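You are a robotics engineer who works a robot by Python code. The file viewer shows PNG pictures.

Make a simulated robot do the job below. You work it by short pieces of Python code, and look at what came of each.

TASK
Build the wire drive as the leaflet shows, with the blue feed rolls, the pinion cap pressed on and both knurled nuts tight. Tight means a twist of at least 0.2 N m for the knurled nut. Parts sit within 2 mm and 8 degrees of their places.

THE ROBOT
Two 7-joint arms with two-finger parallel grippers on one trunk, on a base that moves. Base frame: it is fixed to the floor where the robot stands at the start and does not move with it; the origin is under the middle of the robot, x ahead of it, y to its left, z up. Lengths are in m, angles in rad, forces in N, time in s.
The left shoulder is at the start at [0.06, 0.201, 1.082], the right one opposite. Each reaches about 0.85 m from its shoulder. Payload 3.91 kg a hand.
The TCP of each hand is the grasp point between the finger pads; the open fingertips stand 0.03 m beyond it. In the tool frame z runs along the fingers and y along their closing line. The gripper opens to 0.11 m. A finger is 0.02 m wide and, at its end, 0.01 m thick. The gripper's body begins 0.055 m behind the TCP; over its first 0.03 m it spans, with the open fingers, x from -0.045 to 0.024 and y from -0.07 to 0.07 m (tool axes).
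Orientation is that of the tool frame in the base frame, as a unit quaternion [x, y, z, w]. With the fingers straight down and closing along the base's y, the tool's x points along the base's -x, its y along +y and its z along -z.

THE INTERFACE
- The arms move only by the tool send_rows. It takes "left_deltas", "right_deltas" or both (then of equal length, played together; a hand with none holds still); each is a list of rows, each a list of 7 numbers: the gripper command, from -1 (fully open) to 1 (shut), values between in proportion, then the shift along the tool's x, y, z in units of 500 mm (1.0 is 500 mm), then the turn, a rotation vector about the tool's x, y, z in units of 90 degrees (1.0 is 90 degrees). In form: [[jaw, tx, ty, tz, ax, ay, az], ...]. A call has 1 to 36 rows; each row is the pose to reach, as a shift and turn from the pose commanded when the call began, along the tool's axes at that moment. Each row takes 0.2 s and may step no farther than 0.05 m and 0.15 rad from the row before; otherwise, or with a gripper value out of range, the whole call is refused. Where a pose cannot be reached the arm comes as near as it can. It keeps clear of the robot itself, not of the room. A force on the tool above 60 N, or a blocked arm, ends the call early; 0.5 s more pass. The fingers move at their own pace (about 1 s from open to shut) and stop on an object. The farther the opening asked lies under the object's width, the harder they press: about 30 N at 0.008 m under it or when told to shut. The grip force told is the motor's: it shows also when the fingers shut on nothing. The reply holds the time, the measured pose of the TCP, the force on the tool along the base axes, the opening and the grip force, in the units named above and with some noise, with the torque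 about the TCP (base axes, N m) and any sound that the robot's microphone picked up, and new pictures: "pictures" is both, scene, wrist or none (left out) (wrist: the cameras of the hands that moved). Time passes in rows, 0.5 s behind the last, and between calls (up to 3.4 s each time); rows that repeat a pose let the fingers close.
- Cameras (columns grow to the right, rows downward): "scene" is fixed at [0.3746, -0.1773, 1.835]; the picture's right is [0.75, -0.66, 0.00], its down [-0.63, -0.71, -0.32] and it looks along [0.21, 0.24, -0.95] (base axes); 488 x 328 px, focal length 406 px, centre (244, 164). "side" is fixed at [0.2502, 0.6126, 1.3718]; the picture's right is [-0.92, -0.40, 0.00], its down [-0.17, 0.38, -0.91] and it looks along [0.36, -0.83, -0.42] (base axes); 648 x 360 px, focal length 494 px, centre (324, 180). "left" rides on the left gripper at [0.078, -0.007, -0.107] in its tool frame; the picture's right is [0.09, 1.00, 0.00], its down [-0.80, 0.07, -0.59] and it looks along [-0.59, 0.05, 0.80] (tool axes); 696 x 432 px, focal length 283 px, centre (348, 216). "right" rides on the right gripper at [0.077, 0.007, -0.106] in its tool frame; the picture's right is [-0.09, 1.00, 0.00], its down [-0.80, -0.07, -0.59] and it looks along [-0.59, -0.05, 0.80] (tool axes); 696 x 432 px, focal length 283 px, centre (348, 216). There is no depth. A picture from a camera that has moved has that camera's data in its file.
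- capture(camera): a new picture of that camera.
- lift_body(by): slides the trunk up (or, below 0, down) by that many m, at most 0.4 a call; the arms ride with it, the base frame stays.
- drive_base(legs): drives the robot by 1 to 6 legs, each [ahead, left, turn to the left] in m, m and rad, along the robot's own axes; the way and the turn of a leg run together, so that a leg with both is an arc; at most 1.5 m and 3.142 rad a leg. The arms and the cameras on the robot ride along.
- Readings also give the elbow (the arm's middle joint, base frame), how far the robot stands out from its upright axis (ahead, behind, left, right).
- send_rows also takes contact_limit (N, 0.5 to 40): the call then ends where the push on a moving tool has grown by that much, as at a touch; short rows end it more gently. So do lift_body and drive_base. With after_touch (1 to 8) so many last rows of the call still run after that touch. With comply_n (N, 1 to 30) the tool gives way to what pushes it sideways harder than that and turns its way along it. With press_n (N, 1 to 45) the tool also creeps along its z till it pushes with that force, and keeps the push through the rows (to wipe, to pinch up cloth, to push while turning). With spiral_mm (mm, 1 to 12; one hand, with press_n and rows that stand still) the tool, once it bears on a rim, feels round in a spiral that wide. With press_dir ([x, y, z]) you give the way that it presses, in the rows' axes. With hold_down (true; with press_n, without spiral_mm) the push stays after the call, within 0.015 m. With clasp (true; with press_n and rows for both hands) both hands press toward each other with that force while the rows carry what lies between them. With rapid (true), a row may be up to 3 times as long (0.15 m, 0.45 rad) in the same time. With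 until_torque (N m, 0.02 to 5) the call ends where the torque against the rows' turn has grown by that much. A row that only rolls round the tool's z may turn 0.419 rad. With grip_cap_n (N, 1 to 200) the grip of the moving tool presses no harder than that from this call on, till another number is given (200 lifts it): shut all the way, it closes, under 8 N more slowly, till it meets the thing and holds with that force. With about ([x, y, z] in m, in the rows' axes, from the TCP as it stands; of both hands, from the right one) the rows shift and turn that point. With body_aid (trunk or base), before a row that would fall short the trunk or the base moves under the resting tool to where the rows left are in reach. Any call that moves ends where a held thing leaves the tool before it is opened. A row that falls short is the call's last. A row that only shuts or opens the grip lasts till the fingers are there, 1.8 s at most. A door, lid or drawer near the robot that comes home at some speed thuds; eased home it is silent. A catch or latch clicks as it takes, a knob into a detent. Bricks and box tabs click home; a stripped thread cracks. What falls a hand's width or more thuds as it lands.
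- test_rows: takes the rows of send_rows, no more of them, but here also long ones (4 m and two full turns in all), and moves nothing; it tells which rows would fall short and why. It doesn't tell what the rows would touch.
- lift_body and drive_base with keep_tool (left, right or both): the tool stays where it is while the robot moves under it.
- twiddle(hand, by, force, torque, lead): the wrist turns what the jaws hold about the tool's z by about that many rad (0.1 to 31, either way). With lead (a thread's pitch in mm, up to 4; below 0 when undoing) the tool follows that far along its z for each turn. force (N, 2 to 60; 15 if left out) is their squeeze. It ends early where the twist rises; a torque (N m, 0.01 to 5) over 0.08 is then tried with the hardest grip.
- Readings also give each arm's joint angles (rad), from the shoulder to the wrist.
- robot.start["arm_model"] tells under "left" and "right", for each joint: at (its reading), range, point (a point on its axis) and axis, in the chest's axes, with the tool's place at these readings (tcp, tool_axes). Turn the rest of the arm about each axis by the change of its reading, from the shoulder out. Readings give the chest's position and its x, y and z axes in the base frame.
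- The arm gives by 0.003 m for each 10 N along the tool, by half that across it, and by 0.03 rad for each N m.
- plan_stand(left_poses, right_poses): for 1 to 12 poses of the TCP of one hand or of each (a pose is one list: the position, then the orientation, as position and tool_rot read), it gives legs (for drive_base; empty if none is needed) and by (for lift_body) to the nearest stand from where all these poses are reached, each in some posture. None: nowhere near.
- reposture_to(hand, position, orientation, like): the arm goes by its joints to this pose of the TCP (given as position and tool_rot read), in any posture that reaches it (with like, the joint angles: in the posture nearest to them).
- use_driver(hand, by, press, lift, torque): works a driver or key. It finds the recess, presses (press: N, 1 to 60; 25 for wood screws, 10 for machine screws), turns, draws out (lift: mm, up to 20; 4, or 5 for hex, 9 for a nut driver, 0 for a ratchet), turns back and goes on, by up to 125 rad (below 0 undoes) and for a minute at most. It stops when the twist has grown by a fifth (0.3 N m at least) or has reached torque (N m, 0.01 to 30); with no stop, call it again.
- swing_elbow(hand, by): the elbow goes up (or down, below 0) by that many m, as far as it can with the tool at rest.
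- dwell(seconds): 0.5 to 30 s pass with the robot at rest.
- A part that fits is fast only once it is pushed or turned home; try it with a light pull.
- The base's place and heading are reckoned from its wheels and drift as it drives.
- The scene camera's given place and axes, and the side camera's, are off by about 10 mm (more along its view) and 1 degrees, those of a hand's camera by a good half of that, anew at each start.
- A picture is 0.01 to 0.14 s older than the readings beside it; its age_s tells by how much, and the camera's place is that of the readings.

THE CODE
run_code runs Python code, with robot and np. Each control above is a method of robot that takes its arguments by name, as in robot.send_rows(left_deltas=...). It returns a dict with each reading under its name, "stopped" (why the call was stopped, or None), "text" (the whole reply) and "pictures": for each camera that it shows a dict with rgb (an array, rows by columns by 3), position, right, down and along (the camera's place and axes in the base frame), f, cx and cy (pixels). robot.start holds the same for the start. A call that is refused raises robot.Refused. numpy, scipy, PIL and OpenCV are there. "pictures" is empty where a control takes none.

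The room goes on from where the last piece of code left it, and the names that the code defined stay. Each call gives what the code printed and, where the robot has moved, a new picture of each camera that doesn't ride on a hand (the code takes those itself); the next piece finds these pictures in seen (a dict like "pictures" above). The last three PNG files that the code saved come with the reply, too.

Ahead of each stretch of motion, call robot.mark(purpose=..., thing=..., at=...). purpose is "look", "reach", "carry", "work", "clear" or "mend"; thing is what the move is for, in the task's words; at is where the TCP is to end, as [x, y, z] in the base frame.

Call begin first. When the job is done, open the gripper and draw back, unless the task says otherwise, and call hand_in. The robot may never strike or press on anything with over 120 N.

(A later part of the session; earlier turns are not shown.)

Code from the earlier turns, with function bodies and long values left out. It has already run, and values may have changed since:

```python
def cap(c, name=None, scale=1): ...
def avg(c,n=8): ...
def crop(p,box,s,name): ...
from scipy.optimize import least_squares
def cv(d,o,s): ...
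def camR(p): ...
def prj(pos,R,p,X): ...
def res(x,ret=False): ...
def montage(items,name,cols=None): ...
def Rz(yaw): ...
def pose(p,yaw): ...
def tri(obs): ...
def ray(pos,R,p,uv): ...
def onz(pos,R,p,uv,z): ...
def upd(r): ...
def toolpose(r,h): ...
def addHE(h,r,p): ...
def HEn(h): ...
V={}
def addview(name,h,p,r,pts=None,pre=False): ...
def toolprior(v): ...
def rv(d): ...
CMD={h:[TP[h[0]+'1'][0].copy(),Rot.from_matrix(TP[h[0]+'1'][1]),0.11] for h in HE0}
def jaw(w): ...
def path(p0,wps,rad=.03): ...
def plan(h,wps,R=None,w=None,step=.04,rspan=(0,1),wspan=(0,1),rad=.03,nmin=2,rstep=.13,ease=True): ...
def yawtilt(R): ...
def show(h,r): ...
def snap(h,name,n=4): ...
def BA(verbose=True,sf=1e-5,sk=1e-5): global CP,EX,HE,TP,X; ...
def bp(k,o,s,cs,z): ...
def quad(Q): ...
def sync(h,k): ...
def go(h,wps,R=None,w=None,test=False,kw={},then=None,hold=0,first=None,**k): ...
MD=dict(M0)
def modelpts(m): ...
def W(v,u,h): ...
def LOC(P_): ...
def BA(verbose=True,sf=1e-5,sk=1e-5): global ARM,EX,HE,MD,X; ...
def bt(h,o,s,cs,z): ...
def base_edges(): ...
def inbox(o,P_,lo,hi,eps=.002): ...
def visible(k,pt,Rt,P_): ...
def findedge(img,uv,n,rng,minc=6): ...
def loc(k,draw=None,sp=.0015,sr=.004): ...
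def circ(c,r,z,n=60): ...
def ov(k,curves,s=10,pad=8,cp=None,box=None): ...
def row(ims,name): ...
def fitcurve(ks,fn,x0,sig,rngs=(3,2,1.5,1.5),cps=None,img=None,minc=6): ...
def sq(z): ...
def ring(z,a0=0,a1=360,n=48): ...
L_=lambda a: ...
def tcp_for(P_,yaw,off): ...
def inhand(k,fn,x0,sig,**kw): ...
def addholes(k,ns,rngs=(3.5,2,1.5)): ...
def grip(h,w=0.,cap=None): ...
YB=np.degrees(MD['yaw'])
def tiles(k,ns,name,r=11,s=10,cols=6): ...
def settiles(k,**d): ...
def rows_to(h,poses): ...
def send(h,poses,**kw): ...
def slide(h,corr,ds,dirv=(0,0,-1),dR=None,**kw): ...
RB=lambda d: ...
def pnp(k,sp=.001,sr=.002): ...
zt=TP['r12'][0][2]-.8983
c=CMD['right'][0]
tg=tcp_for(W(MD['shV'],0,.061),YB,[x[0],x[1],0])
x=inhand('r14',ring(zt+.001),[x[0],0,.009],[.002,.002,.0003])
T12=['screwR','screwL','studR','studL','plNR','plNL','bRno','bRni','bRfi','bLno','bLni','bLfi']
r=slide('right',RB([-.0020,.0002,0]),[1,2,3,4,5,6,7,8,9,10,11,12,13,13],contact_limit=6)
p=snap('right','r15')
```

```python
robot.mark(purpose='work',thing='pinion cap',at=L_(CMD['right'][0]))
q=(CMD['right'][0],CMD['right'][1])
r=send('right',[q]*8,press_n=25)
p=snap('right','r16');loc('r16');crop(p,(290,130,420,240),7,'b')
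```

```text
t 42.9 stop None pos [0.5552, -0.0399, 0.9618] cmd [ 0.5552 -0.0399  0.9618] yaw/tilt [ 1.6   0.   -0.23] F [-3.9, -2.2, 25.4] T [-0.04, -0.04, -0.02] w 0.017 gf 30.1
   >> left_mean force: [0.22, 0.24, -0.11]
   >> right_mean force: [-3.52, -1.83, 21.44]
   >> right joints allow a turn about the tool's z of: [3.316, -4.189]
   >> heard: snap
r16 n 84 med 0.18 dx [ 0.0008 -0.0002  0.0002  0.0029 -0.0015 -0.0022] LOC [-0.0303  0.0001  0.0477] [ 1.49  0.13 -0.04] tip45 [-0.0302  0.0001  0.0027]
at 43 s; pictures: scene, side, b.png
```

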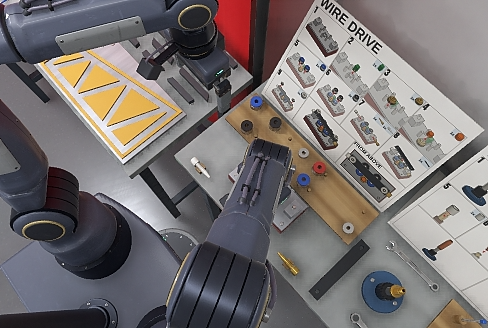

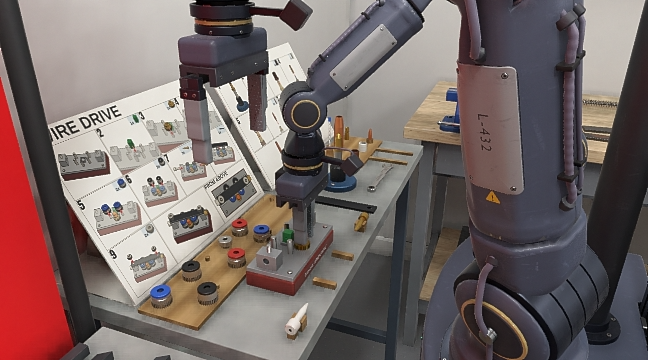

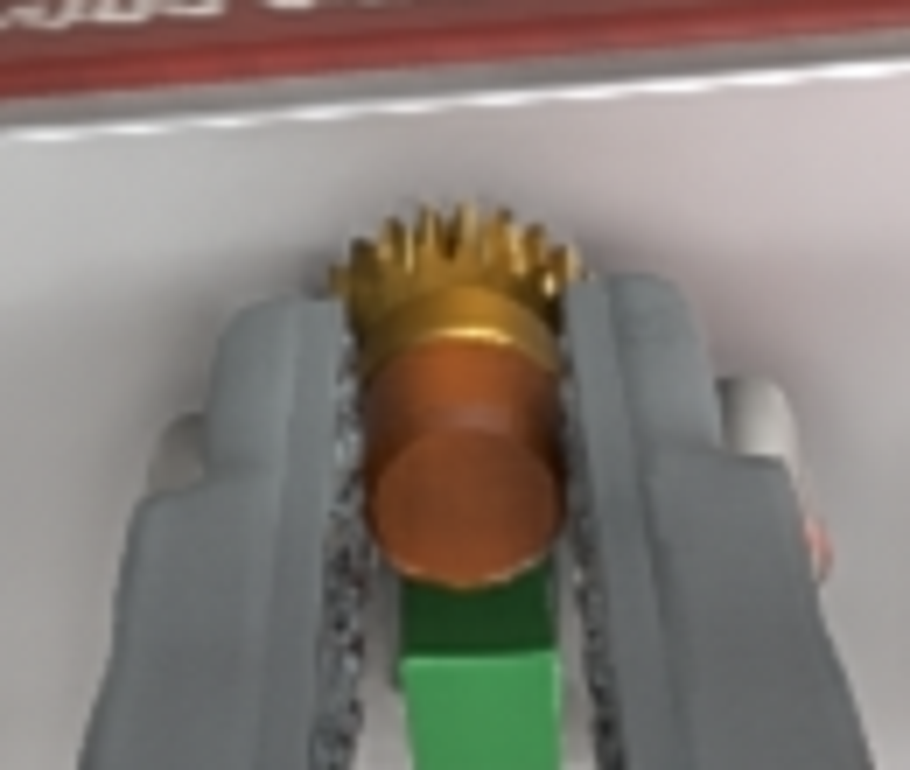

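```python
robot.mark(purpose='work',thing='pinion cap',at=L_(CMD['right'][0]))
q=(CMD['right'][0],CMD['right'][1])
r=send('right',[q]*5,press_n=3,press_dir=[0,0,-1])
p=snap('right','r17');loc('r17');crop(p,(290,130,420,240),5,'b')
# finger clearances for the rolls, by hand yaw
def finger_pts(c,yaw,half,off=0,th=.010):
    a=np.radians(yaw);ex=-np.array([np.cos(a),np.sin(a)]);ey=np.array([-np.sin(a),np.cos(a)])
    g=np.array([(x_+off,s*y_) for s in(1,-1) for x_ in np.linspace(-.01,.01,21) for y_ in np.linspace(half-.002,half+th,13)])
    return np.array(c)+g[:,:1]*ex+g[:,1:]*ey
def clear(P_,circs,rects):
    d={n:(np.linalg.norm(P_-c[:2],axis=1)-c[2]).min() for n,c in circs.items()}
    d.update({n:np.linalg.norm(np.maximum(np.abs(P_-c[:2])-c[2:],0),axis=1).min() for n,c in rects.items()})
    n=min(d,key=d.get);return n,round(d[n]*1000,1)
PIN=dict(NR=(-.0151,-.0258),NL=(-.0151,.0258),FR=(.0151,-.0258),FL=(.0151,.0258))
rects=dict(green=np.array([0,0,.0083,.0075]),bL=np.array([0,.0716,.0175,.0117]),bR=np.array([0,-.0716,.0175,.0117]))
done=[]
for n in ('NR','NL','FR','FL'):
    circs={m:np.array([*PIN[m],.0145 if m in done else .0047]) for m in PIN if m!=n};circs['cap']=np.array([-.0264,0,.009])
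    for off in (-.003,0,.003): print(n,off,[(y,clear(finger_pts(PIN[n],y,.0165,off),circs,rects)[1]) for y in range(-90,91,10)])
    done.append(n)
```

```text
t 44.2 stop None pos [0.5558, -0.0398, 0.971] cmd [ 0.5558 -0.0398  0.971 ] yaw/tilt [ 1.49 -0.23 -0.23] F [0.1, -0.5, -0.4] T [-0.01, -0.01, 0.03] w 0.017 gf 30.3
   >> left_mean force: [0.19, 0.12, -0.15]
   >> right_mean force: [-1.45, -0.21, 3.82]
   >> right joints allow a turn about the tool's z of: [3.316, -4.189]
   >> heard: pop
r17 n 98 med 0.21 dx [ 0.0007  0.0001 -0.0003 -0.0014  0.0011 -0.0018] LOC [-0.03    0.      0.0562] [ 1.48 -0.26 -0.28] tip45 [-0.0302 -0.0002  0.0112]
NR -0.003 [(-90, np.float64(-1.0)), (-80, np.float64(-1.4)), (-70, np.float64(-2.8)), (-60, np.float64(-2.6)), (-50, np.float64(0.0)), (-40, np.float64(0.0)), (-30, np.float64(0.0)), (-20, np.float64(0.0)), (-10, np.float64(-0.4)), (0, np.float64(-4.7)), (10, np.float64(-8.1)), (20, np.float64(-7.4)), (30, np.float64(-7.5)), (40, np.float64(-8.5)), (50, np.float64(-8.4)), (60, np.float64(-5.3)), (70, np.float64(-2.8)), (80, np.float64(-1.4)), (90, np.float64(-1.0))]
NR 0 [(-90, np.float64(-1.0)), (-80, np.float64(-1.4)), (-70, np.float64(-2.8)), (-60, np.float64(0.0)), (-50, np.float64(0.0)), (-40, np.float64(0.0)), (-30, np.float64(0.0)), (-20, np.float64(0.0)), (-10, np.float64(-3.4)), (0, np.float64(-7.7)), (10, np.float64(-8.1)), (20, np.float64(-7.4)), (30, np.float64(-7.5)), (40, np.float64(-8.5)), (50, np.float64(-6.5)), (60, np.float64(-2.3)), (70, np.float64(-2.8)), (80, np.float64(-1.4)), (90, np.float64(-1.0))]
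NR 0.003 [(-90, np.float64(-1.0)), (-80, np.float64(-1.4)), (-70, np.float64(-0.9)), (-60, np.float64(0.0)), (-50, np.float64(0.0)), (-40, np.float64(0.0)), (-30, np.float64(0.0)), (-20, np.float64(-2.6)), (-10, np.float64(-6.4)), (0, np.float64(-8.6)), (10, np.float64(-8.1)), (20, np.float64(-7.4)), (30, np.float64(-7.5)), (40, np.float64(-7.9)), (50, np.float64(-3.5)), (60, np.float64(0.7)), (70, np.float64(-0.9)), (80, np.float64(-1.4)), (90, np.float64(-1.0))]
NL -0.003 [(-90, np.float64(-1.0)), (-80, np.float64(-1.4)), (-70, np.float64(-2.8)), (-60, np.float64(-5.3)), (-50, np.float64(-8.4)), (-40, np.float64(-8.5)), (-30, np.float64(-7.5)), (-20, np.float64(-7.4)), (-10, np.float64(-8.1)), (0, np.float64(-4.7)), (10, np.float64(-0.4)), (20, np.float64(0.0)), (30, np.float64(0.0)), (40, np.float64(0.0)), (50, np.float64(0.0)), (60, np.float64(-2.6)), (70, np.float64(-2.8)), (80, np.float64(-1.4)), (90, np.float64(-1.0))]
NL 0 [(-90, np.float64(-1.0)), (-80, np.float64(-1.4)), (-70, np.float64(-2.8)), (-60, np.float64(-2.3)), (-50, np.float64(-6.5)), (-40, np.float64(-8.5)), (-30, np.float64(-7.5)), (-20, np.float64(-7.4)), (-10, np.float64(-8.1)), (0, np.float64(-7.7)), (10, np.float64(-3.4)), (20, np.float64(0.0)), (30, np.float64(0.0)), (40, np.float64(0.0)), (50, np.float64(0.0)), (60, np.float64(0.0)), (70, np.float64(-2.8)), (80, np.float64(-1.4)), (90, np.float64(-1.0))]
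NL 0.003 [(-90, np.float64(-1.0)), (-80, np.float64(-1.4)), (-70, np.float64(-0.9)), (-60, np.float64(0.7)), (-50, np.float64(-3.5)), (-40, np.float64(-7.9)), (-30, np.float64(-7.5)), (-20, np.float64(-7.4)), (-10, np.float64(-8.1)), (0, np.float64(-8.6)), (10, np.float64(-6.4)), (20, np.float64(-2.6)), (30, np.float64(0.0)), (40, np.float64(0.0)), (50, np.float64(0.0)), (60, np.float64(0.0)), (70, np.float64(-0.9)), (80, np.float64(-1.4)), (90, np.float64(-1.0))]
FR -0.003 [(-90, np.float64(-10.8)), (-80, np.float64(-11.2)), (-70, np.float64(-10.7)), (-60, np.float64(-6.4)), (-50, np.float64(-2.1)), (-40, np.float64(1.6)), (-30, np.float64(4.7)), (-20, np.float64(4.8)), (-10, np.float64(2.9)), (0, np.float64(0.0)), (10, np.float64(0.0)), (20, np.float64(0.0)), (30, np.float64(0.0)), (40, np.float64(0.0)), (50, np.float64(-2.1)), (60, np.float64(-6.4)), (70, np.float64(-10.7)), (80, np.float64(-11.2)), (90, np.float64(-10.8))]
FR 0 [(-90, np.float64(-10.8)), (-80, np.float64(-11.2)), (-70, np.float64(-12.6)), (-60, np.float64(-9.4)), (-50, np.float64(-5.1)), (-40, np.float64(-1.4)), (-30, np.float64(1.7)), (-20, np.float64(2.7)), (-10, np.float64(0.0)), (0, np.float64(0.0)), (10, np.float64(0.0)), (20, np.float64(0.0)), (30, np.float64(0.0)), (40, np.float64(-1.4)), (50, np.float64(-5.1)), (60, np.float64(-9.4)), (70, np.float64(-12.6)), (80, np.float64(-11.2)), (90, np.float64(-10.8))]
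FR 0.003 [(-90, np.float64(-10.8)), (-80, np.float64(-11.2)), (-70, np.float64(-12.6)), (-60, np.float64(-12.4)), (-50, np.float64(-8.1)), (-40, np.float64(-4.4)), (-30, np.float64(-1.3)), (-20, np.float64(0.0)), (-10, np.float64(0.0)), (0, np.float64(0.0)), (10, np.float64(0.0)), (20, np.float64(0.0)), (30, np.float64(-1.3)), (40, np.float64(-4.4)), (50, np.float64(-8.1)), (60, np.float64(-12.4)), (70, np.float64(-12.6)), (80, np.float64(-11.2)), (90, np.float64(-10.8))]
FL -0.003 [(-90, np.float64(-10.8)), (-80, np.float64(-11.2)), (-70, np.float64(-10.7)), (-60, np.float64(-6.4)), (-50, np.float64(-2.1)), (-40, np.float64(0.0)), (-30, np.float64(0.0)), (-20, np.float64(0.0)), (-10, np.float64(0.0)), (0, np.float64(0.0)), (10, np.float64(2.9)), (20, np.float64(4.8)), (30, np.float64(4.7)), (40, np.float64(1.6)), (50, np.float64(-2.1)), (60, np.float64(-6.4)), (70, np.float64(-10.7)), (80, np.float64(-11.2)), (90, np.float64(-10.8))]
FL 0 [(-90, np.float64(-10.8)), (-80, np.float64(-11.2)), (-70, np.float64(-12.6)), (-60, np.float64(-9.4)), (-50, np.float64(-5.1)), (-40, np.float64(-1.4)), (-30, np.float64(0.0)), (-20, np.float64(0.0)), (-10, np.float64(0.0)), (0, np.float64(0.0)), (10, np.float64(0.0)), (20, np.float64(2.7)), (30, np.float64(1.7)), (40, np.float64(-1.4)), (50, np.float64(-5.1)), (60, np.float64(-9.4)), (70, np.float64(-12.6)), (80, np.float64(-11.2)), (90, np.float64(-10.8))]
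FL 0.003 [(-90, np.float64(-10.8)), (-80, np.float64(-11.2)), (-70, np.float64(-12.6)), (-60, np.float64(-12.4)), (-50, np.float64(-8.1)), (-40, np.float64(-4.4)), (-30, np.float64(-1.3)), (-20, np.float64(0.0)), (-10, np.float64(0.0)), (0, np.float64(0.0)), (10, np.float64(0.0)), (20, np.float64(0.0)), (30, np.float64(-1.3)), (40, np.float64(-4.4)), (50, np.float64(-8.1)), (60, np.float64(-12.4)), (70, np.float64(-12.6)), (80, np.float64(-11.2)), (90, np.float64(-10.8))]
at 44 s; pictures: scene, side, b.png
```

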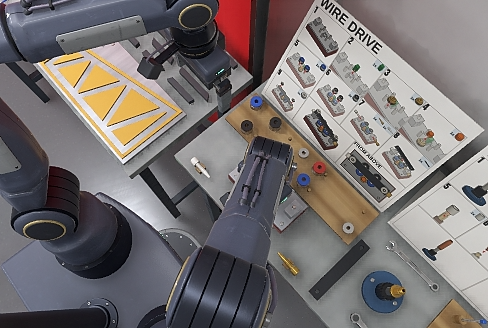

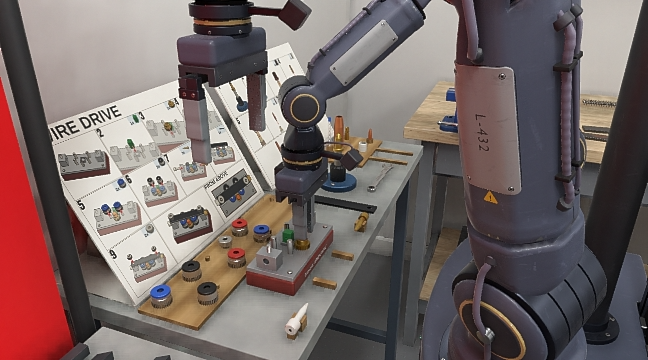

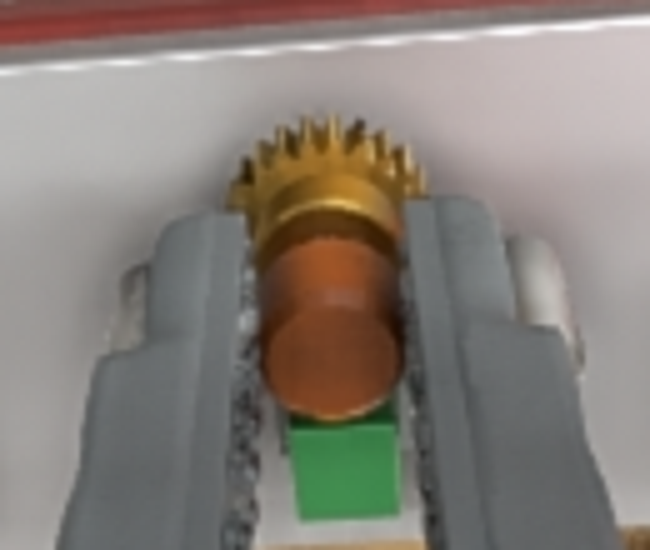

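```python
sync('right','r17')
robot.mark(purpose='mend',thing='pinion cap',at=L_(CMD['right'][0]-[0,0,.008]))
r=slide('right',RB([-.0006,0,0]),[-3,-6,-8,-8,-6,-3,-.5,1.5,3.5,5,6.5,7.5,8.2],contact_limit=8)
p=snap('right','r18');loc('r18')
if LOC(TP['r18'][0])[2]<.0515:
    robot.mark(purpose='work',thing='pinion cap',at=L_(CMD['right'][0]))
    q=(CMD['right'][0],CMD['right'][1])
    r=send('right',[q]*7,press_n=25)
    p=snap('right','r19');loc('r19')
crop(p,(290,130,420,240),5,'b')
```

```text
t 47.0 stop None pos [0.5546, -0.0402, 0.9637] cmd [ 0.5552 -0.0399  0.9621] yaw/tilt [ 1.49 -0.11 -0.23] F [1.6, -1.4, 1.6] T [-0.01, -0.04, -0.02] w 0.017 gf 29.7
   >> right joints allow a turn about the tool's z of: [3.316, -4.189]
r18 n 90 med 0.21 dx [ 0.0008  0.0003 -0.0006 -0.0014  0.0016 -0.0008] LOC [-0.0306  0.0008  0.0488] [ 1.47 -0.16 -0.34] tip45 [-0.0307  0.0005  0.0038]
t 48.7 stop None pos [0.5539, -0.04, 0.9619] cmd [ 0.5539 -0.04    0.9619] yaw/tilt [ 1.6   0.23 -0.11] F [-1.5, -4.2, 25.8] T [-0.09, -0.05, -0.01] w 0.017 gf 30.3
   >> left_mean force: [-0.04, -0.13, -0.04]
   >> right_mean force: [-1.36, -3.47, 21.75]
   >> right joints allow a turn about the tool's z of: [3.316, -4.189]
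   >> heard: snap
r19 n 85 med 0.18 dx [ 0.0013 -0.0001 -0.0002  0.0013 -0.0004 -0.0021] LOC [-0.0304  0.0001  0.0477] [ 1.51  0.24 -0.05] tip45 [-0.0303  0.      0.0027]
at 49 s; pictures: scene, side, b.png
```

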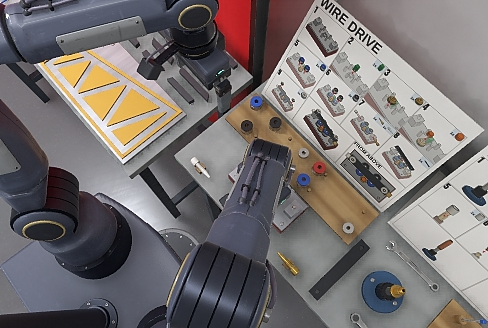

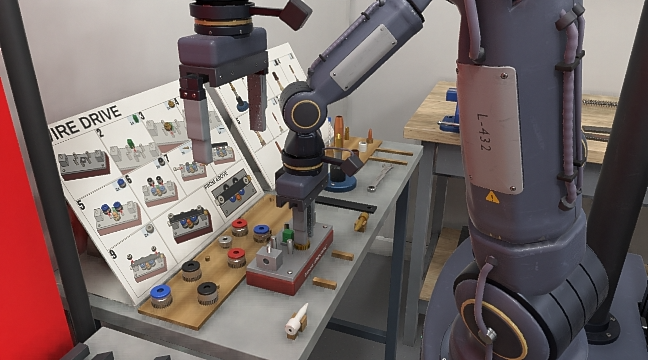

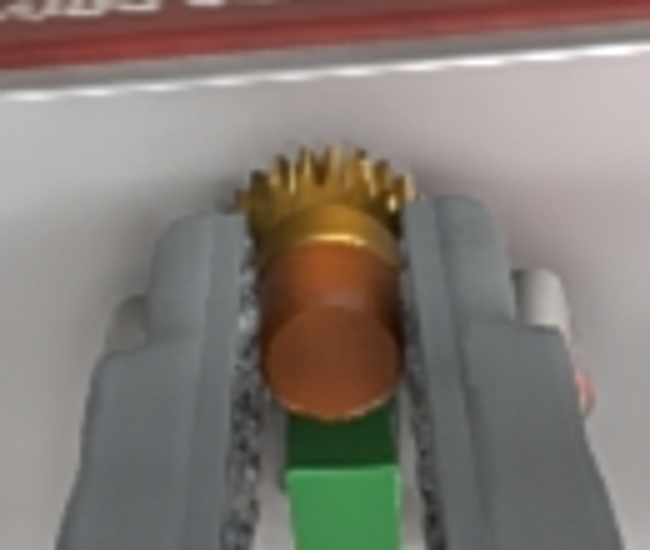

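```python
r=upd(robot.dwell(seconds=.5));show('right',r)
```

```text
t 49.2 stop None pos [0.5539, -0.04, 0.9619] cmd [ 0.5539 -0.04    0.9619] yaw/tilt [ 1.6   0.23 -0.23] F [-1.5, -3.8, 24.4] T [-0.08, -0.06, 0.0] w 0.017 gf 29.8
   >> left_mean force: [-0.23, 0.32, 0.0]
   >> right_mean force: [-1.88, -3.99, 25.07]
at 49 s; pictures: scene, side
```

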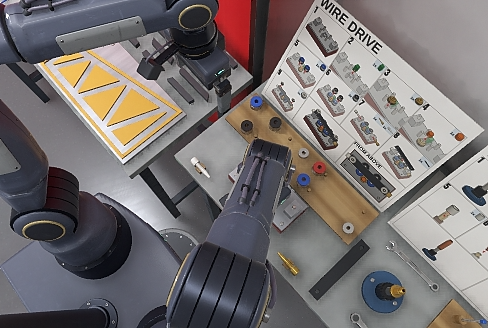

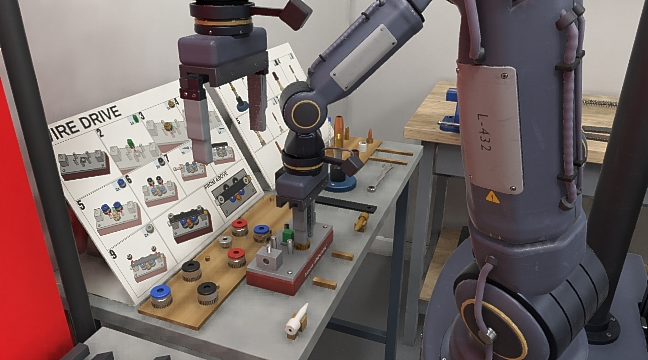

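```python
robot.mark(purpose='work',thing='pinion cap',at=L_(CMD['right'][0]+[0,0,.001]))
r=slide('right',[0,0,0],[-1,-1,-1])
F=r['right_force'][2]
if F>10:
    d=(F-3)*.25
    r=slide('right',[0,0,0],[-d/2,-d,-d,-d])
```

```text
t 49.9 stop None pos [0.5539, -0.04, 0.9619] cmd [ 0.5539 -0.04    0.9629] yaw/tilt [ 1.6   0.23 -0.23] F [-1.5, -3.6, 21.9] T [-0.09, -0.09, -0.02] w 0.017 gf 30.3
   >> left_mean force: [0.14, 0.0, -0.5]
   >> right_mean force: [-1.74, -3.58, 21.97]
   >> right joints allow a turn about the tool's z of: [3.316, -4.189]
t 50.8 stop None pos [0.554, -0.04, 0.9619] cmd [ 0.5539 -0.04    0.9676] yaw/tilt [ 1.6   0.12 -0.23] F [-0.1, -1.7, 8.8] T [-0.09, -0.11, -0.03] w 0.017 gf 30.6
   >> left_mean force: [-0.02, 0.0, -0.01]
   >> right_mean force: [-0.88, -1.96, 9.08]
   >> right joints allow a turn about the tool's z of: [3.316, -4.189]
at 51 s; pictures: scene, side
```

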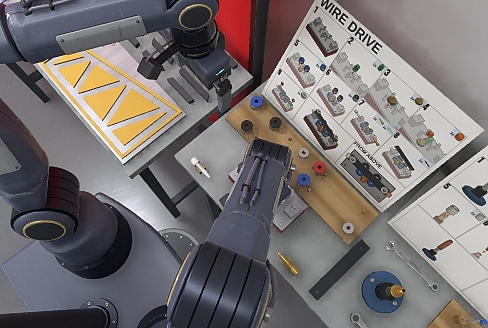

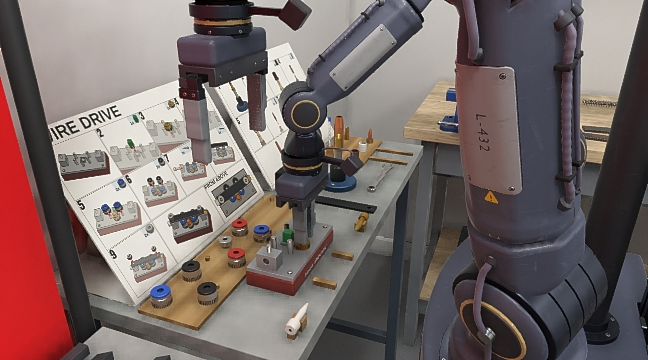

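```python
r=slide('right',[0,0,0],[-2,-3.5,-4.3,-4.3,-4.3])
p=snap('right','r20');loc('r20');crop(p,(290,130,420,240),5,'b')
```

```text
t 51.9 stop None pos [0.5545, -0.0388, 0.9627] cmd [ 0.5539 -0.04    0.9719] yaw/tilt [ 1.49 -0.11 -0.23] F [1.0, -0.6, 1.6] T [-0.02, -0.01, -0.03] w 0.017 gf 29.6
   >> left_mean force: [-0.29, -0.25, 0.02]
   >> right_mean force: [0.65, -0.89, 2.06]
   >> right joints allow a turn about the tool's z of: [3.316, -4.189]
   >> heard: pop
r20 n 88 med 0.17 dx [ 0.0004 -0.      0.0001 -0.      0.0011 -0.001 ] LOC [-0.0306  0.0005  0.0488] [ 1.53 -0.15 -0.22] tip45 [-0.0307  0.0004  0.0038]
at 52 s; pictures: scene, side, b.png
```

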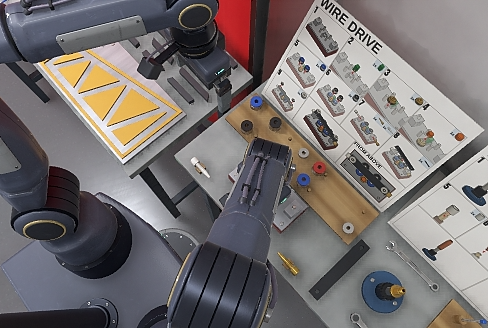

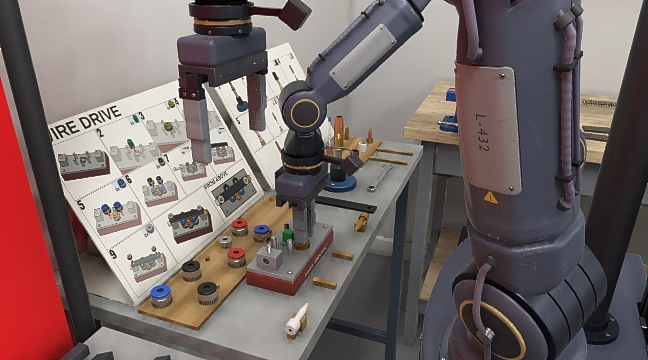

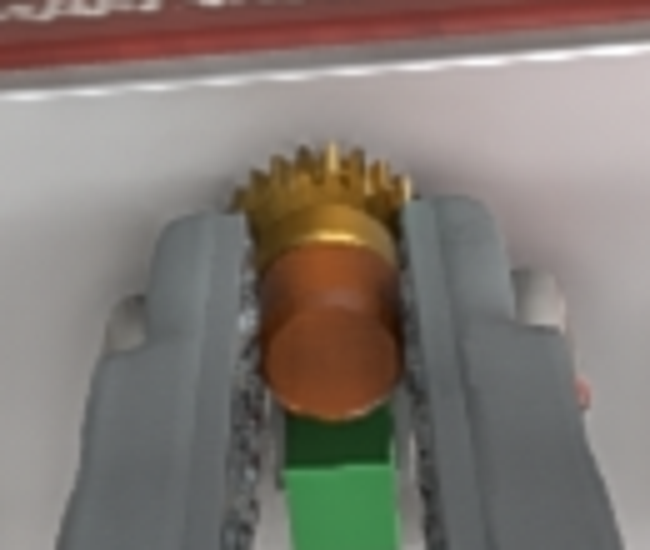

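```python
montage([(V[k]['p'],(332,150,382,222),7) for k in ('r13','r14','r15','r16','r17','r18','r19','r20')],'a',4)
def prof(k,u0=353,u1=358):
    im=V[k]['p']['rgb'].astype(float);c=im[150:222,u0:u1].mean(1);q=(c[:,0]-c[:,1])/(c[:,0]+c[:,1])
    g=np.diff(q)
    def pk(a,b,s):
        gg=np.clip(s*g[a:b],0,None);j=gg.argmax();w=gg[max(j-1,0):j+2];return 150+a+max(j-1,0)+1+(w*np.arange(len(w))).sum()/w.sum()
    return round(pk(24,32,1),2),round(pk(58,68,-1),2)
for k in ('r13','r14','r15','r16','r17','r18','r19','r20'):
    r_=V[k]['r'];F=np.array(r_['right_force']);print(k,prof(k),LOC(TP[k][0]),yawtilt(TP[k][1]),F,np.array(r_['right_torque'])-np.cross([.0045,0,-.032],F),r_['right_joint angles'])
s_=avg('side',6);crop(s_,(280,215,330,260),16,'b')
```

```text
r13 (np.float64(177.26), np.float64(214.28)) [ 0.1048 -0.1758  0.0044] [ 1.92  0.01 -0.16] [ 0.  -0.8 -0.3] [ 0.0256 -0.0313 -0.0164] [-0.291, 0.85, -0.382, 1.433, -0.087, 0.908, 0.045]
r14 (np.float64(177.1), np.float64(212.97)) [-0.0286 -0.0001  0.0608] [ 1.51 -0.32 -0.15] [ 0.4 -0.3 -0.4] [-0.0004  0.041  -0.0086] [-0.812, 0.682, -0.374, 1.796, -0.099, 0.873, 0.534]
r15 (np.float64(176.72), np.float64(213.79)) [-0.03    0.0005  0.05  ] [ 1.46 -0.17 -0.31] [-0.1 -0.1  4.4] [-0.0568  0.0366  0.0105] [-0.805, 0.702, -0.37, 1.812, -0.098, 0.838, 0.536]
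r16 (np.float64(178.46), np.float64(214.88)) [-0.0303  0.0001  0.0477] [ 1.49  0.13 -0.04] [-3.9 -2.2 25.4] [ 0.0304 -0.0505 -0.0101] [-0.799, 0.707, -0.368, 1.812, -0.098, 0.827, 0.534]
r17 (np.float64(175.79), np.float64(214.71)) [-0.03    0.      0.0562] [ 1.48 -0.26 -0.28] [ 0.1 -0.5 -0.4] [ 0.006  -0.0086  0.0323] [-0.808, 0.688, -0.37, 1.806, -0.101, 0.859, 0.536]
r18 (np.float64(178.46), np.float64(214.85)) [-0.0306  0.0008  0.0488] [ 1.47 -0.16 -0.34] [ 1.6 -1.4  1.6] [ 0.0348  0.0184 -0.0137] [-0.805, 0.702, -0.368, 1.813, -0.101, 0.834, 0.539]
r19 (np.float64(178.46), np.float64(214.87)) [-0.0304  0.0001  0.0477] [ 1.51  0.24 -0.05] [-1.5 -4.2 25.8] [0.0444 0.0181 0.0089] [-0.801, 0.707, -0.368, 1.813, -0.101, 0.826, 0.539]
r20 (np.float64(178.57), np.float64(214.9)) [-0.0306  0.0005  0.0488] [ 1.53 -0.15 -0.22] [ 1.  -0.6  1.6] [-0.0008  0.0292 -0.0273] [-0.803, 0.702, -0.367, 1.813, -0.101, 0.834, 0.539]
at 52 s; pictures: a.png, b.png
```

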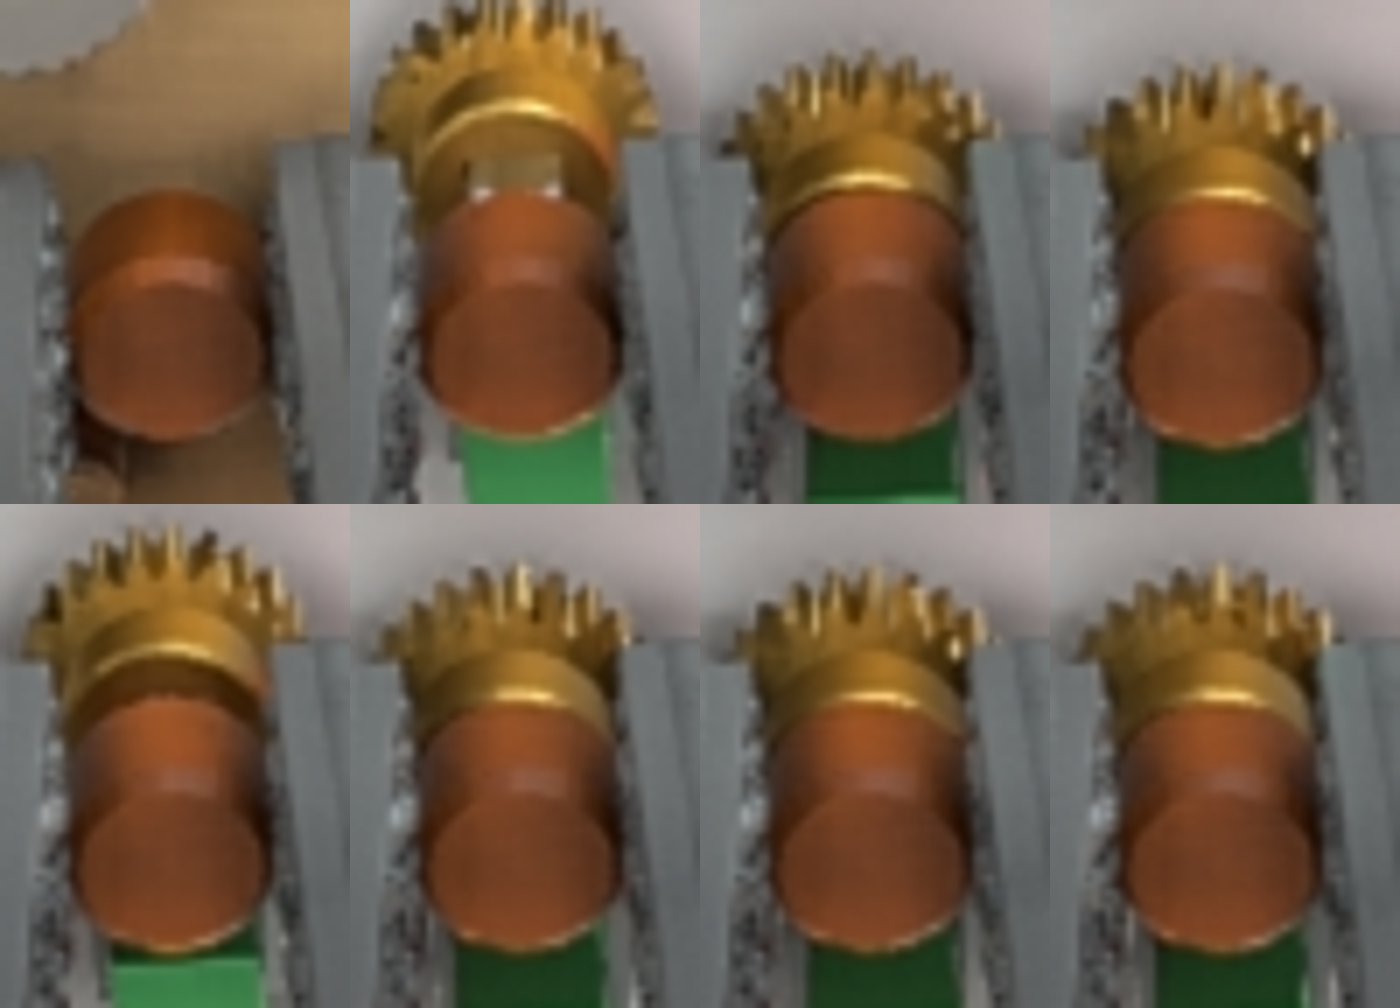

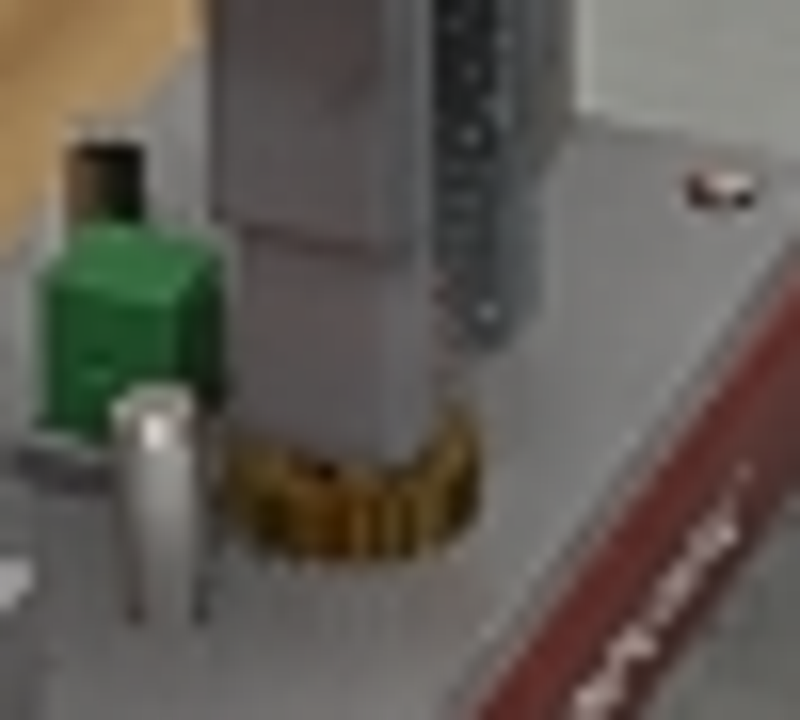

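```python
sync('right','r20')
robot.mark(purpose='mend',thing='pinion cap',at=L_(CMD['right'][0]))
r=slide('right',RB([.0001,-.0005,0]),[-2,-6,-10,-13,-14,-13,-10,-7,-4.5,-2.5,-1,0,.5],contact_limit=10)
p=snap('right','r21');loc('r21')
if LOC(TP['r21'][0])[2]<.0515:
    robot.mark(purpose='work',thing='pinion cap',at=L_(CMD['right'][0]))
    r=slide('right',[0,0,0],[1.5,3.5,5.5,7.5,9,9,9])
    p=snap('right','r22');loc('r22')
    if 'snap' in r['text']:
        d=(r['right_force'][2]-11)/2.8
        r=slide('right',[0,0,0],[-d/2,-d])
        r=slide('right',[0,0,0],[0,-1,-2,-3,-3],grip_cap_n=4)
        p=snap('right','r23');loc('r23')
crop(p,(290,130,420,240),5,'b')
```

```text
t 54.7 stop None pos [0.5545, -0.0391, 0.9627] cmd [ 0.5553 -0.04    0.9624] yaw/tilt [ 1.49 -0.11 -0.23] F [0.3, 0.7, 2.4] T [0.03, -0.04, 0.02] w 0.017 gf 29.5
   >> right joints allow a turn about the tool's z of: [3.316, -4.189]
r21 n 88 med 0.23 dx [ 0.0005 -0.0001  0.0002  0.      0.0008 -0.0012] LOC [-0.0306  0.0001  0.0488] [ 1.5  -0.13 -0.21] tip45 [-0.0307 -0.      0.0038]
t 56.2 stop None pos [0.5545, -0.0401, 0.9623] cmd [ 0.5553 -0.04    0.9534] yaw/tilt [ 1.6   0.12 -0.11] F [-2.6, -4.2, 23.3] T [-0.1, -0.05, 0.0] w 0.017 gf 29.7
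   >> left_mean force: [-0.31, 0.14, -0.35]
   >> right_mean force: [-1.77, -3.5, 22.22]
   >> right joints allow a turn about the tool's z of: [3.316, -4.189]
r22 n 84 med 0.17 dx [ 0.0014 -0.0005 -0.0007  0.0016 -0.0007 -0.0008] LOC [-0.0305  0.      0.0476] [ 1.57  0.19 -0.04] tip45 [-0.0303  0.      0.0026]
at 56 s; pictures: scene, side, b.png
```

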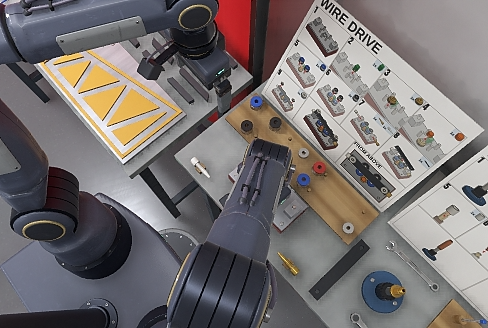

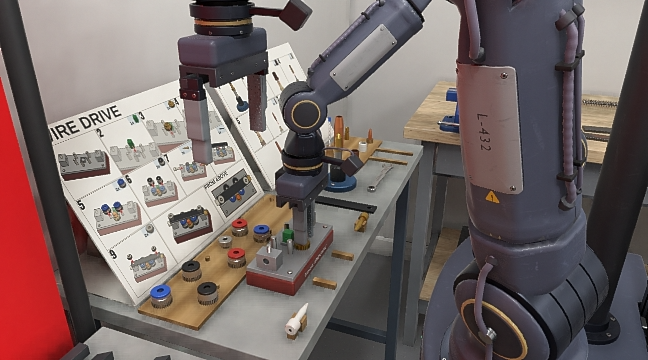

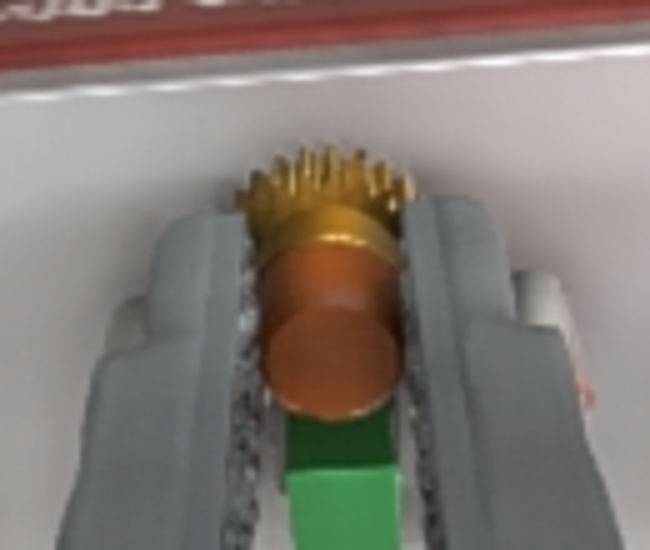

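```python
r=slide('right',RB([-.0002,-.0006,0]),[1.5,3,4.5,4.5,4.5])
p=snap('right','r23');loc('r23');crop(p,(290,130,420,240),5,'b');print(prof('r22'),prof('r23'),r['right_joint angles'])
```

```text
t 57.3 stop None pos [0.5544, -0.0401, 0.9622] cmd [ 0.5551 -0.0406  0.9489] yaw/tilt [1.49 0.46 0.01] F [-3.6, -2.2, 34.8] T [-0.07, -0.03, -0.01] w 0.017 gf 29.5
   >> left_mean force: [-0.17, 0.11, -0.05]
   >> right_mean force: [-2.96, -2.27, 34.09]
   >> right joints allow a turn about the tool's z of: [3.491, -4.189]
r23 n 88 med 0.24 dx [ 0.0003 -0.0002 -0.0003 -0.0008  0.0009 -0.0012] LOC [-0.0305  0.0002  0.0474] [ 1.49  0.38 -0.04] tip45 [-0.0302  0.0001  0.0024]
(np.float64(178.46), np.float64(214.88)) (np.float64(178.45), np.float64(214.88)) [-0.798, 0.705, -0.365, 1.815, -0.105, 0.82, 0.539]
at 57 s; pictures: scene, side, b.png
```

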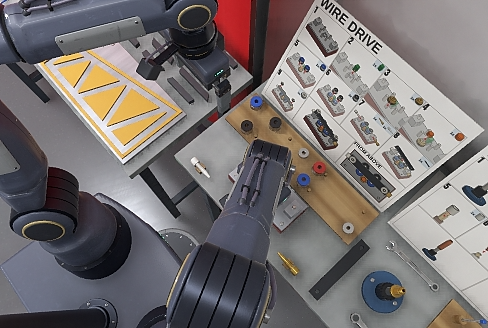

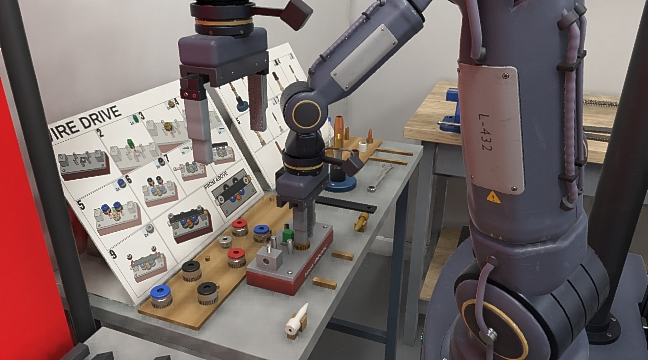

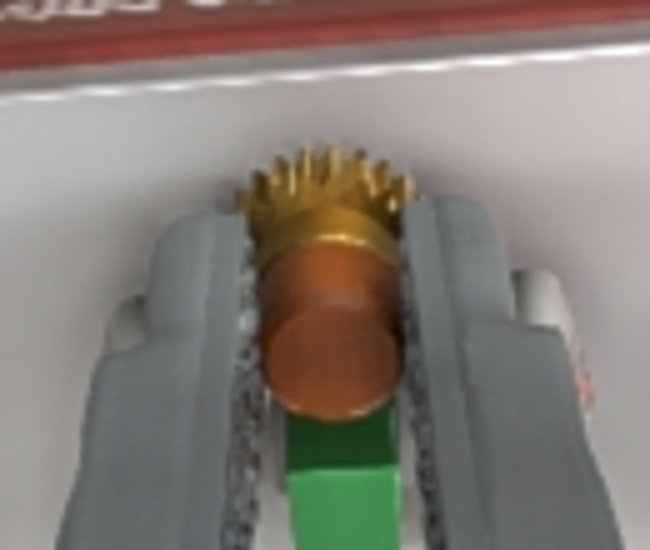

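```python
robot.mark(purpose='mend',thing='pinion cap',at=L_(W(-.0307,0,.049)))
r=slide('right',RB([.0001,.0005,0]),[-5,-10,-14,-19,-26,-34,-41,-44,-41,-35,-29,-25,-22,-19.5,-17.5,-16,-15,-14.3])
p=snap('right','r24');loc('r24');crop(p,(290,130,420,240),5,'b');print(prof('r24'))
```

```text
t 61.2 stop None pos [0.5539, -0.0402, 0.9635] cmd [ 0.5552 -0.0401  0.9632] yaw/tilt [ 1.6  -0.23 -0.12] F [0.3, 0.7, -1.4] T [-0.01, 0.0, -0.01] w 0.0169 gf 29.9
   >> right joints allow a turn about the tool's z of: [3.316, -4.189]
r24 n 89 med 0.19 dx [ 0.0012 -0.0001 -0.0007 -0.0007  0.0007 -0.002 ] LOC [-0.0305  0.0001  0.049 ] [ 1.52 -0.21 -0.22] tip45 [-0.0307 -0.0001  0.004 ]
(np.float64(178.42), np.float64(214.89))
at 61 s; pictures: scene, side, b.png
```

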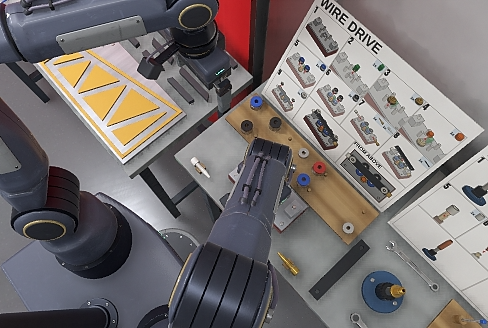

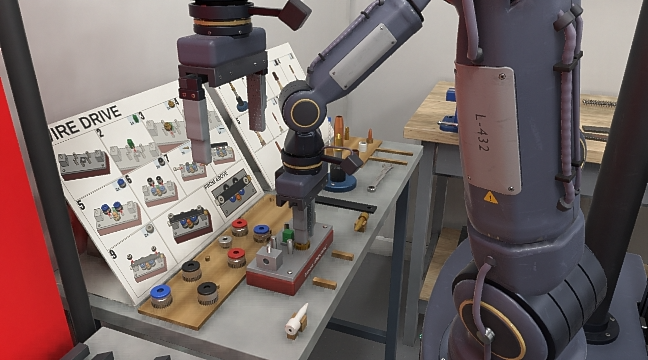

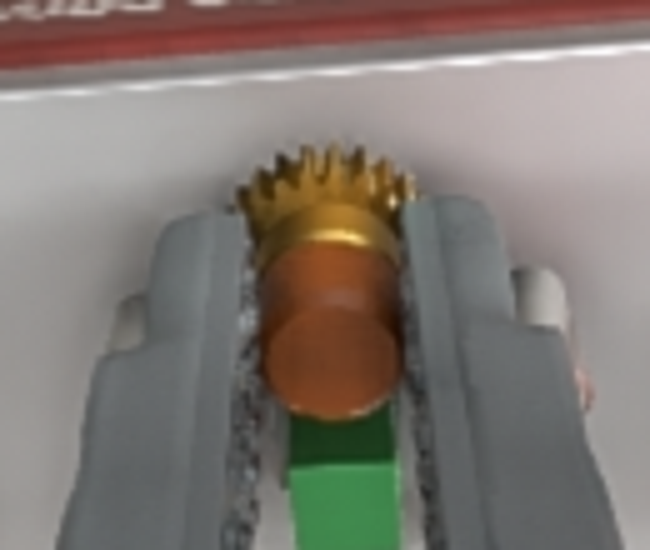

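```python
sync('right','r24');c,R,_=CMD['right'];d=RB([.0043,0,0]);U=np.array([0,0,.001])
robot.mark(purpose='work',thing='pinion cap',at=L_(c+d+10*U))
r=send('right',[(c,R,.023),(c+5*U,R,.023),(c+14*U+d/2,R,.023),(c+19*U+d,R,.02),(c+19*U+d,R,0),(c+16*U+d,R,0),(c+13*U+d,R,0),(c+11*U+d,R,0),(c+10*U+d,R,0)])
p=snap('right','r25');loc('r25')
q=(CMD['right'][0],CMD['right'][1])
r=send('right',[q]*7,press_n=25)
p=snap('right','r26');loc('r26')
montage([(V[k]['p'],(310,130,400,220),6) for k in ('r25','r26')]+[(avg('side',4),(280,215,330,260),10)],'a')
```

```text
t 64.1 stop None pos [0.5598, -0.0409, 0.9768] cmd [ 0.5596 -0.0398  0.9731] yaw/tilt [ 1.6  -0.23 -0.  ] F [-0.6, 1.3, 6.1] T [0.05, 0.02, -0.01] w 0.0 gf 23.2
   >> right joints allow a turn about the tool's z of: [3.491, -4.189]
r25 n 110 med 0.26 dx [ 0.0006  0.0009 -0.0006  0.0004  0.0041 -0.0013] LOC [-0.0262 -0.      0.0614] [ 1.55 -0.37  0.04] tip45 [-0.0264 -0.      0.0164]
t 65.7 stop None pos [0.559, -0.0394, 0.9739] cmd [ 0.559  -0.0394  0.9739] yaw/tilt [ 1.6  -0.12  0.11] F [-1.7, -1.4, 25.3] T [-0.08, 0.06, 0.0] w 0.0 gf 23.2
   >> left_mean force: [0.11, 0.06, 0.06]
   >> right_mean force: [-1.95, -1.01, 22.3]
   >> right joints allow a turn about the tool's z of: [3.491, -4.189]
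   >> heard: snap
r26 n 111 med 0.25 dx [ 0.0008 -0.0007 -0.      0.0004  0.005  -0.0012] LOC [-0.0259 -0.0001  0.0603] [ 1.53 -0.36  0.15] tip45 [-0.0262  0.      0.0153]
at 66 s; pictures: scene, side, a.png
```

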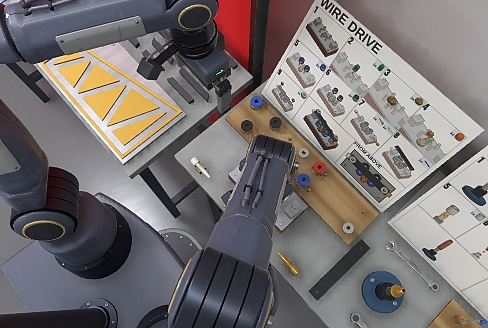

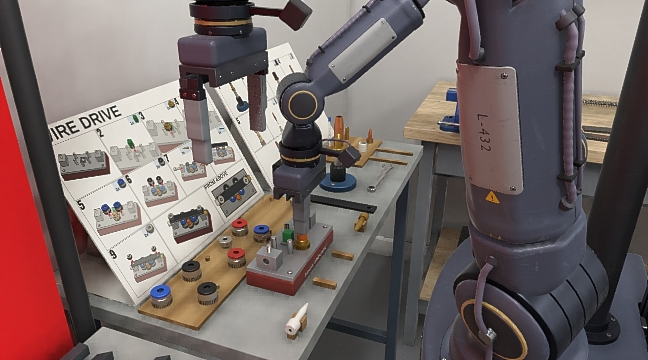

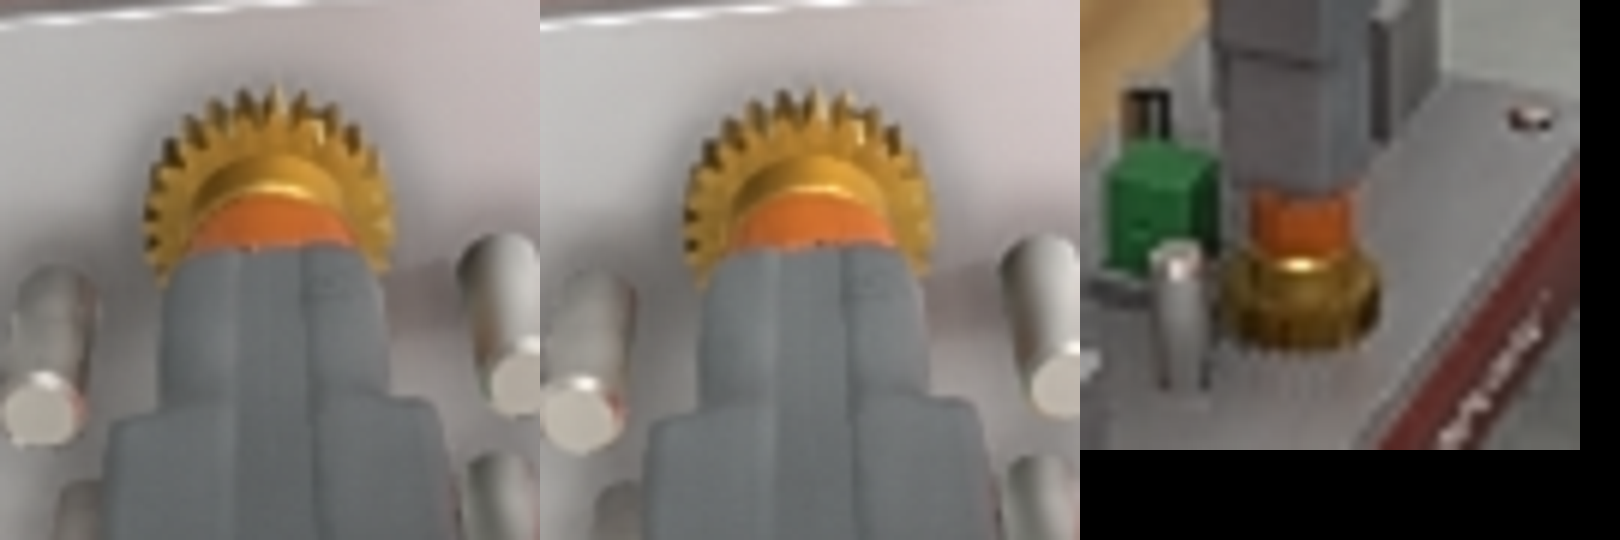

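```python
sync('right','r26');c,R,_=CMD['right'];CMD['right'][0]=c-8.5*U
robot.mark(purpose='work',thing='pinion cap',at=L_(c-7*U))
r=send('right',[(c-3*U,R,0),(c+3*U,R,0),(c+6*U,R,0),(c+6*U,R,.024),(c+2*U,R,.024),(c-3*U,R,.024),(c-6*U,R,.024),(c-7*U,R,.024)])
p=snap('right','r27');loc('r27')
if 'pop' not in r['text']:
    r=grip('right',0,6)
    r=slide('right',[0,0,0],[-.5,-1,-1.3,-1.3,-1.3,-1.3])
    p=snap('right','r28');loc('r28')
montage([(V[k]['p'],(310,130,400,220),6) for k in ('r27','r28') if k in V],'a')
```

```text
t 67.8 stop None pos [0.5601, -0.0395, 0.9709] cmd [ 0.5599 -0.0399  0.9674] yaw/tilt [ 1.6  -0.11 -0.46] F [-0.3, -1.4, 9.5] T [-0.25, -0.1, -0.02] w 0.0239 gf 0.9
   >> right joints allow a turn about the tool's z of: [3.316, -4.189]
r27 n 105 med 0.24 dx [ 0.0002 -0.0003 -0.0002  0.001   0.0038 -0.002 ] LOC [-0.0262 -0.0003  0.0565] [ 1.47 -0.32 -0.31] tip45 [-0.0265 -0.0006  0.0115]
t 73.0 stop None pos [0.5589, -0.0417, 0.971] cmd [ 0.5599 -0.0399  0.9674] yaw/tilt [ 1.26 -0.11 -0.57] F [-1.5, -5.3, 10.2] T [-0.34, -0.06, -0.09] w 0.0202 gf 5.3
   >> left_mean force: [-0.08, -0.03, -0.15]
   >> right_mean force: [-0.86, -4.65, 10.96]
   >> right joints allow a turn about the tool's z of: [3.491, -4.189]
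   >> heard: pop
t 74.3 stop None pos [0.5589, -0.0417, 0.971] cmd [ 0.5599 -0.0399  0.9687] yaw/tilt [ 1.26 -0.11 -0.34] F [-0.1, -4.1, 7.7] T [-0.19, -0.06, -0.06] w 0.0198 gf 5.2
   >> left_mean force: [-0.17, 0.05, -0.27]
   >> right_mean force: [-0.58, -3.69, 8.16]
   >> right joints allow a turn about the tool's z of: [3.491, -4.189]
r28 n 103 med 0.28 dx [ 0.0004 -0.     -0.0002  0.0002  0.0037 -0.001 ] LOC [-0.0261 -0.0021  0.0565] [ 1.26 -0.37 -0.41] tip45 [-0.0264 -0.0025  0.0115]
at 74 s; pictures: scene, side, a.png
```

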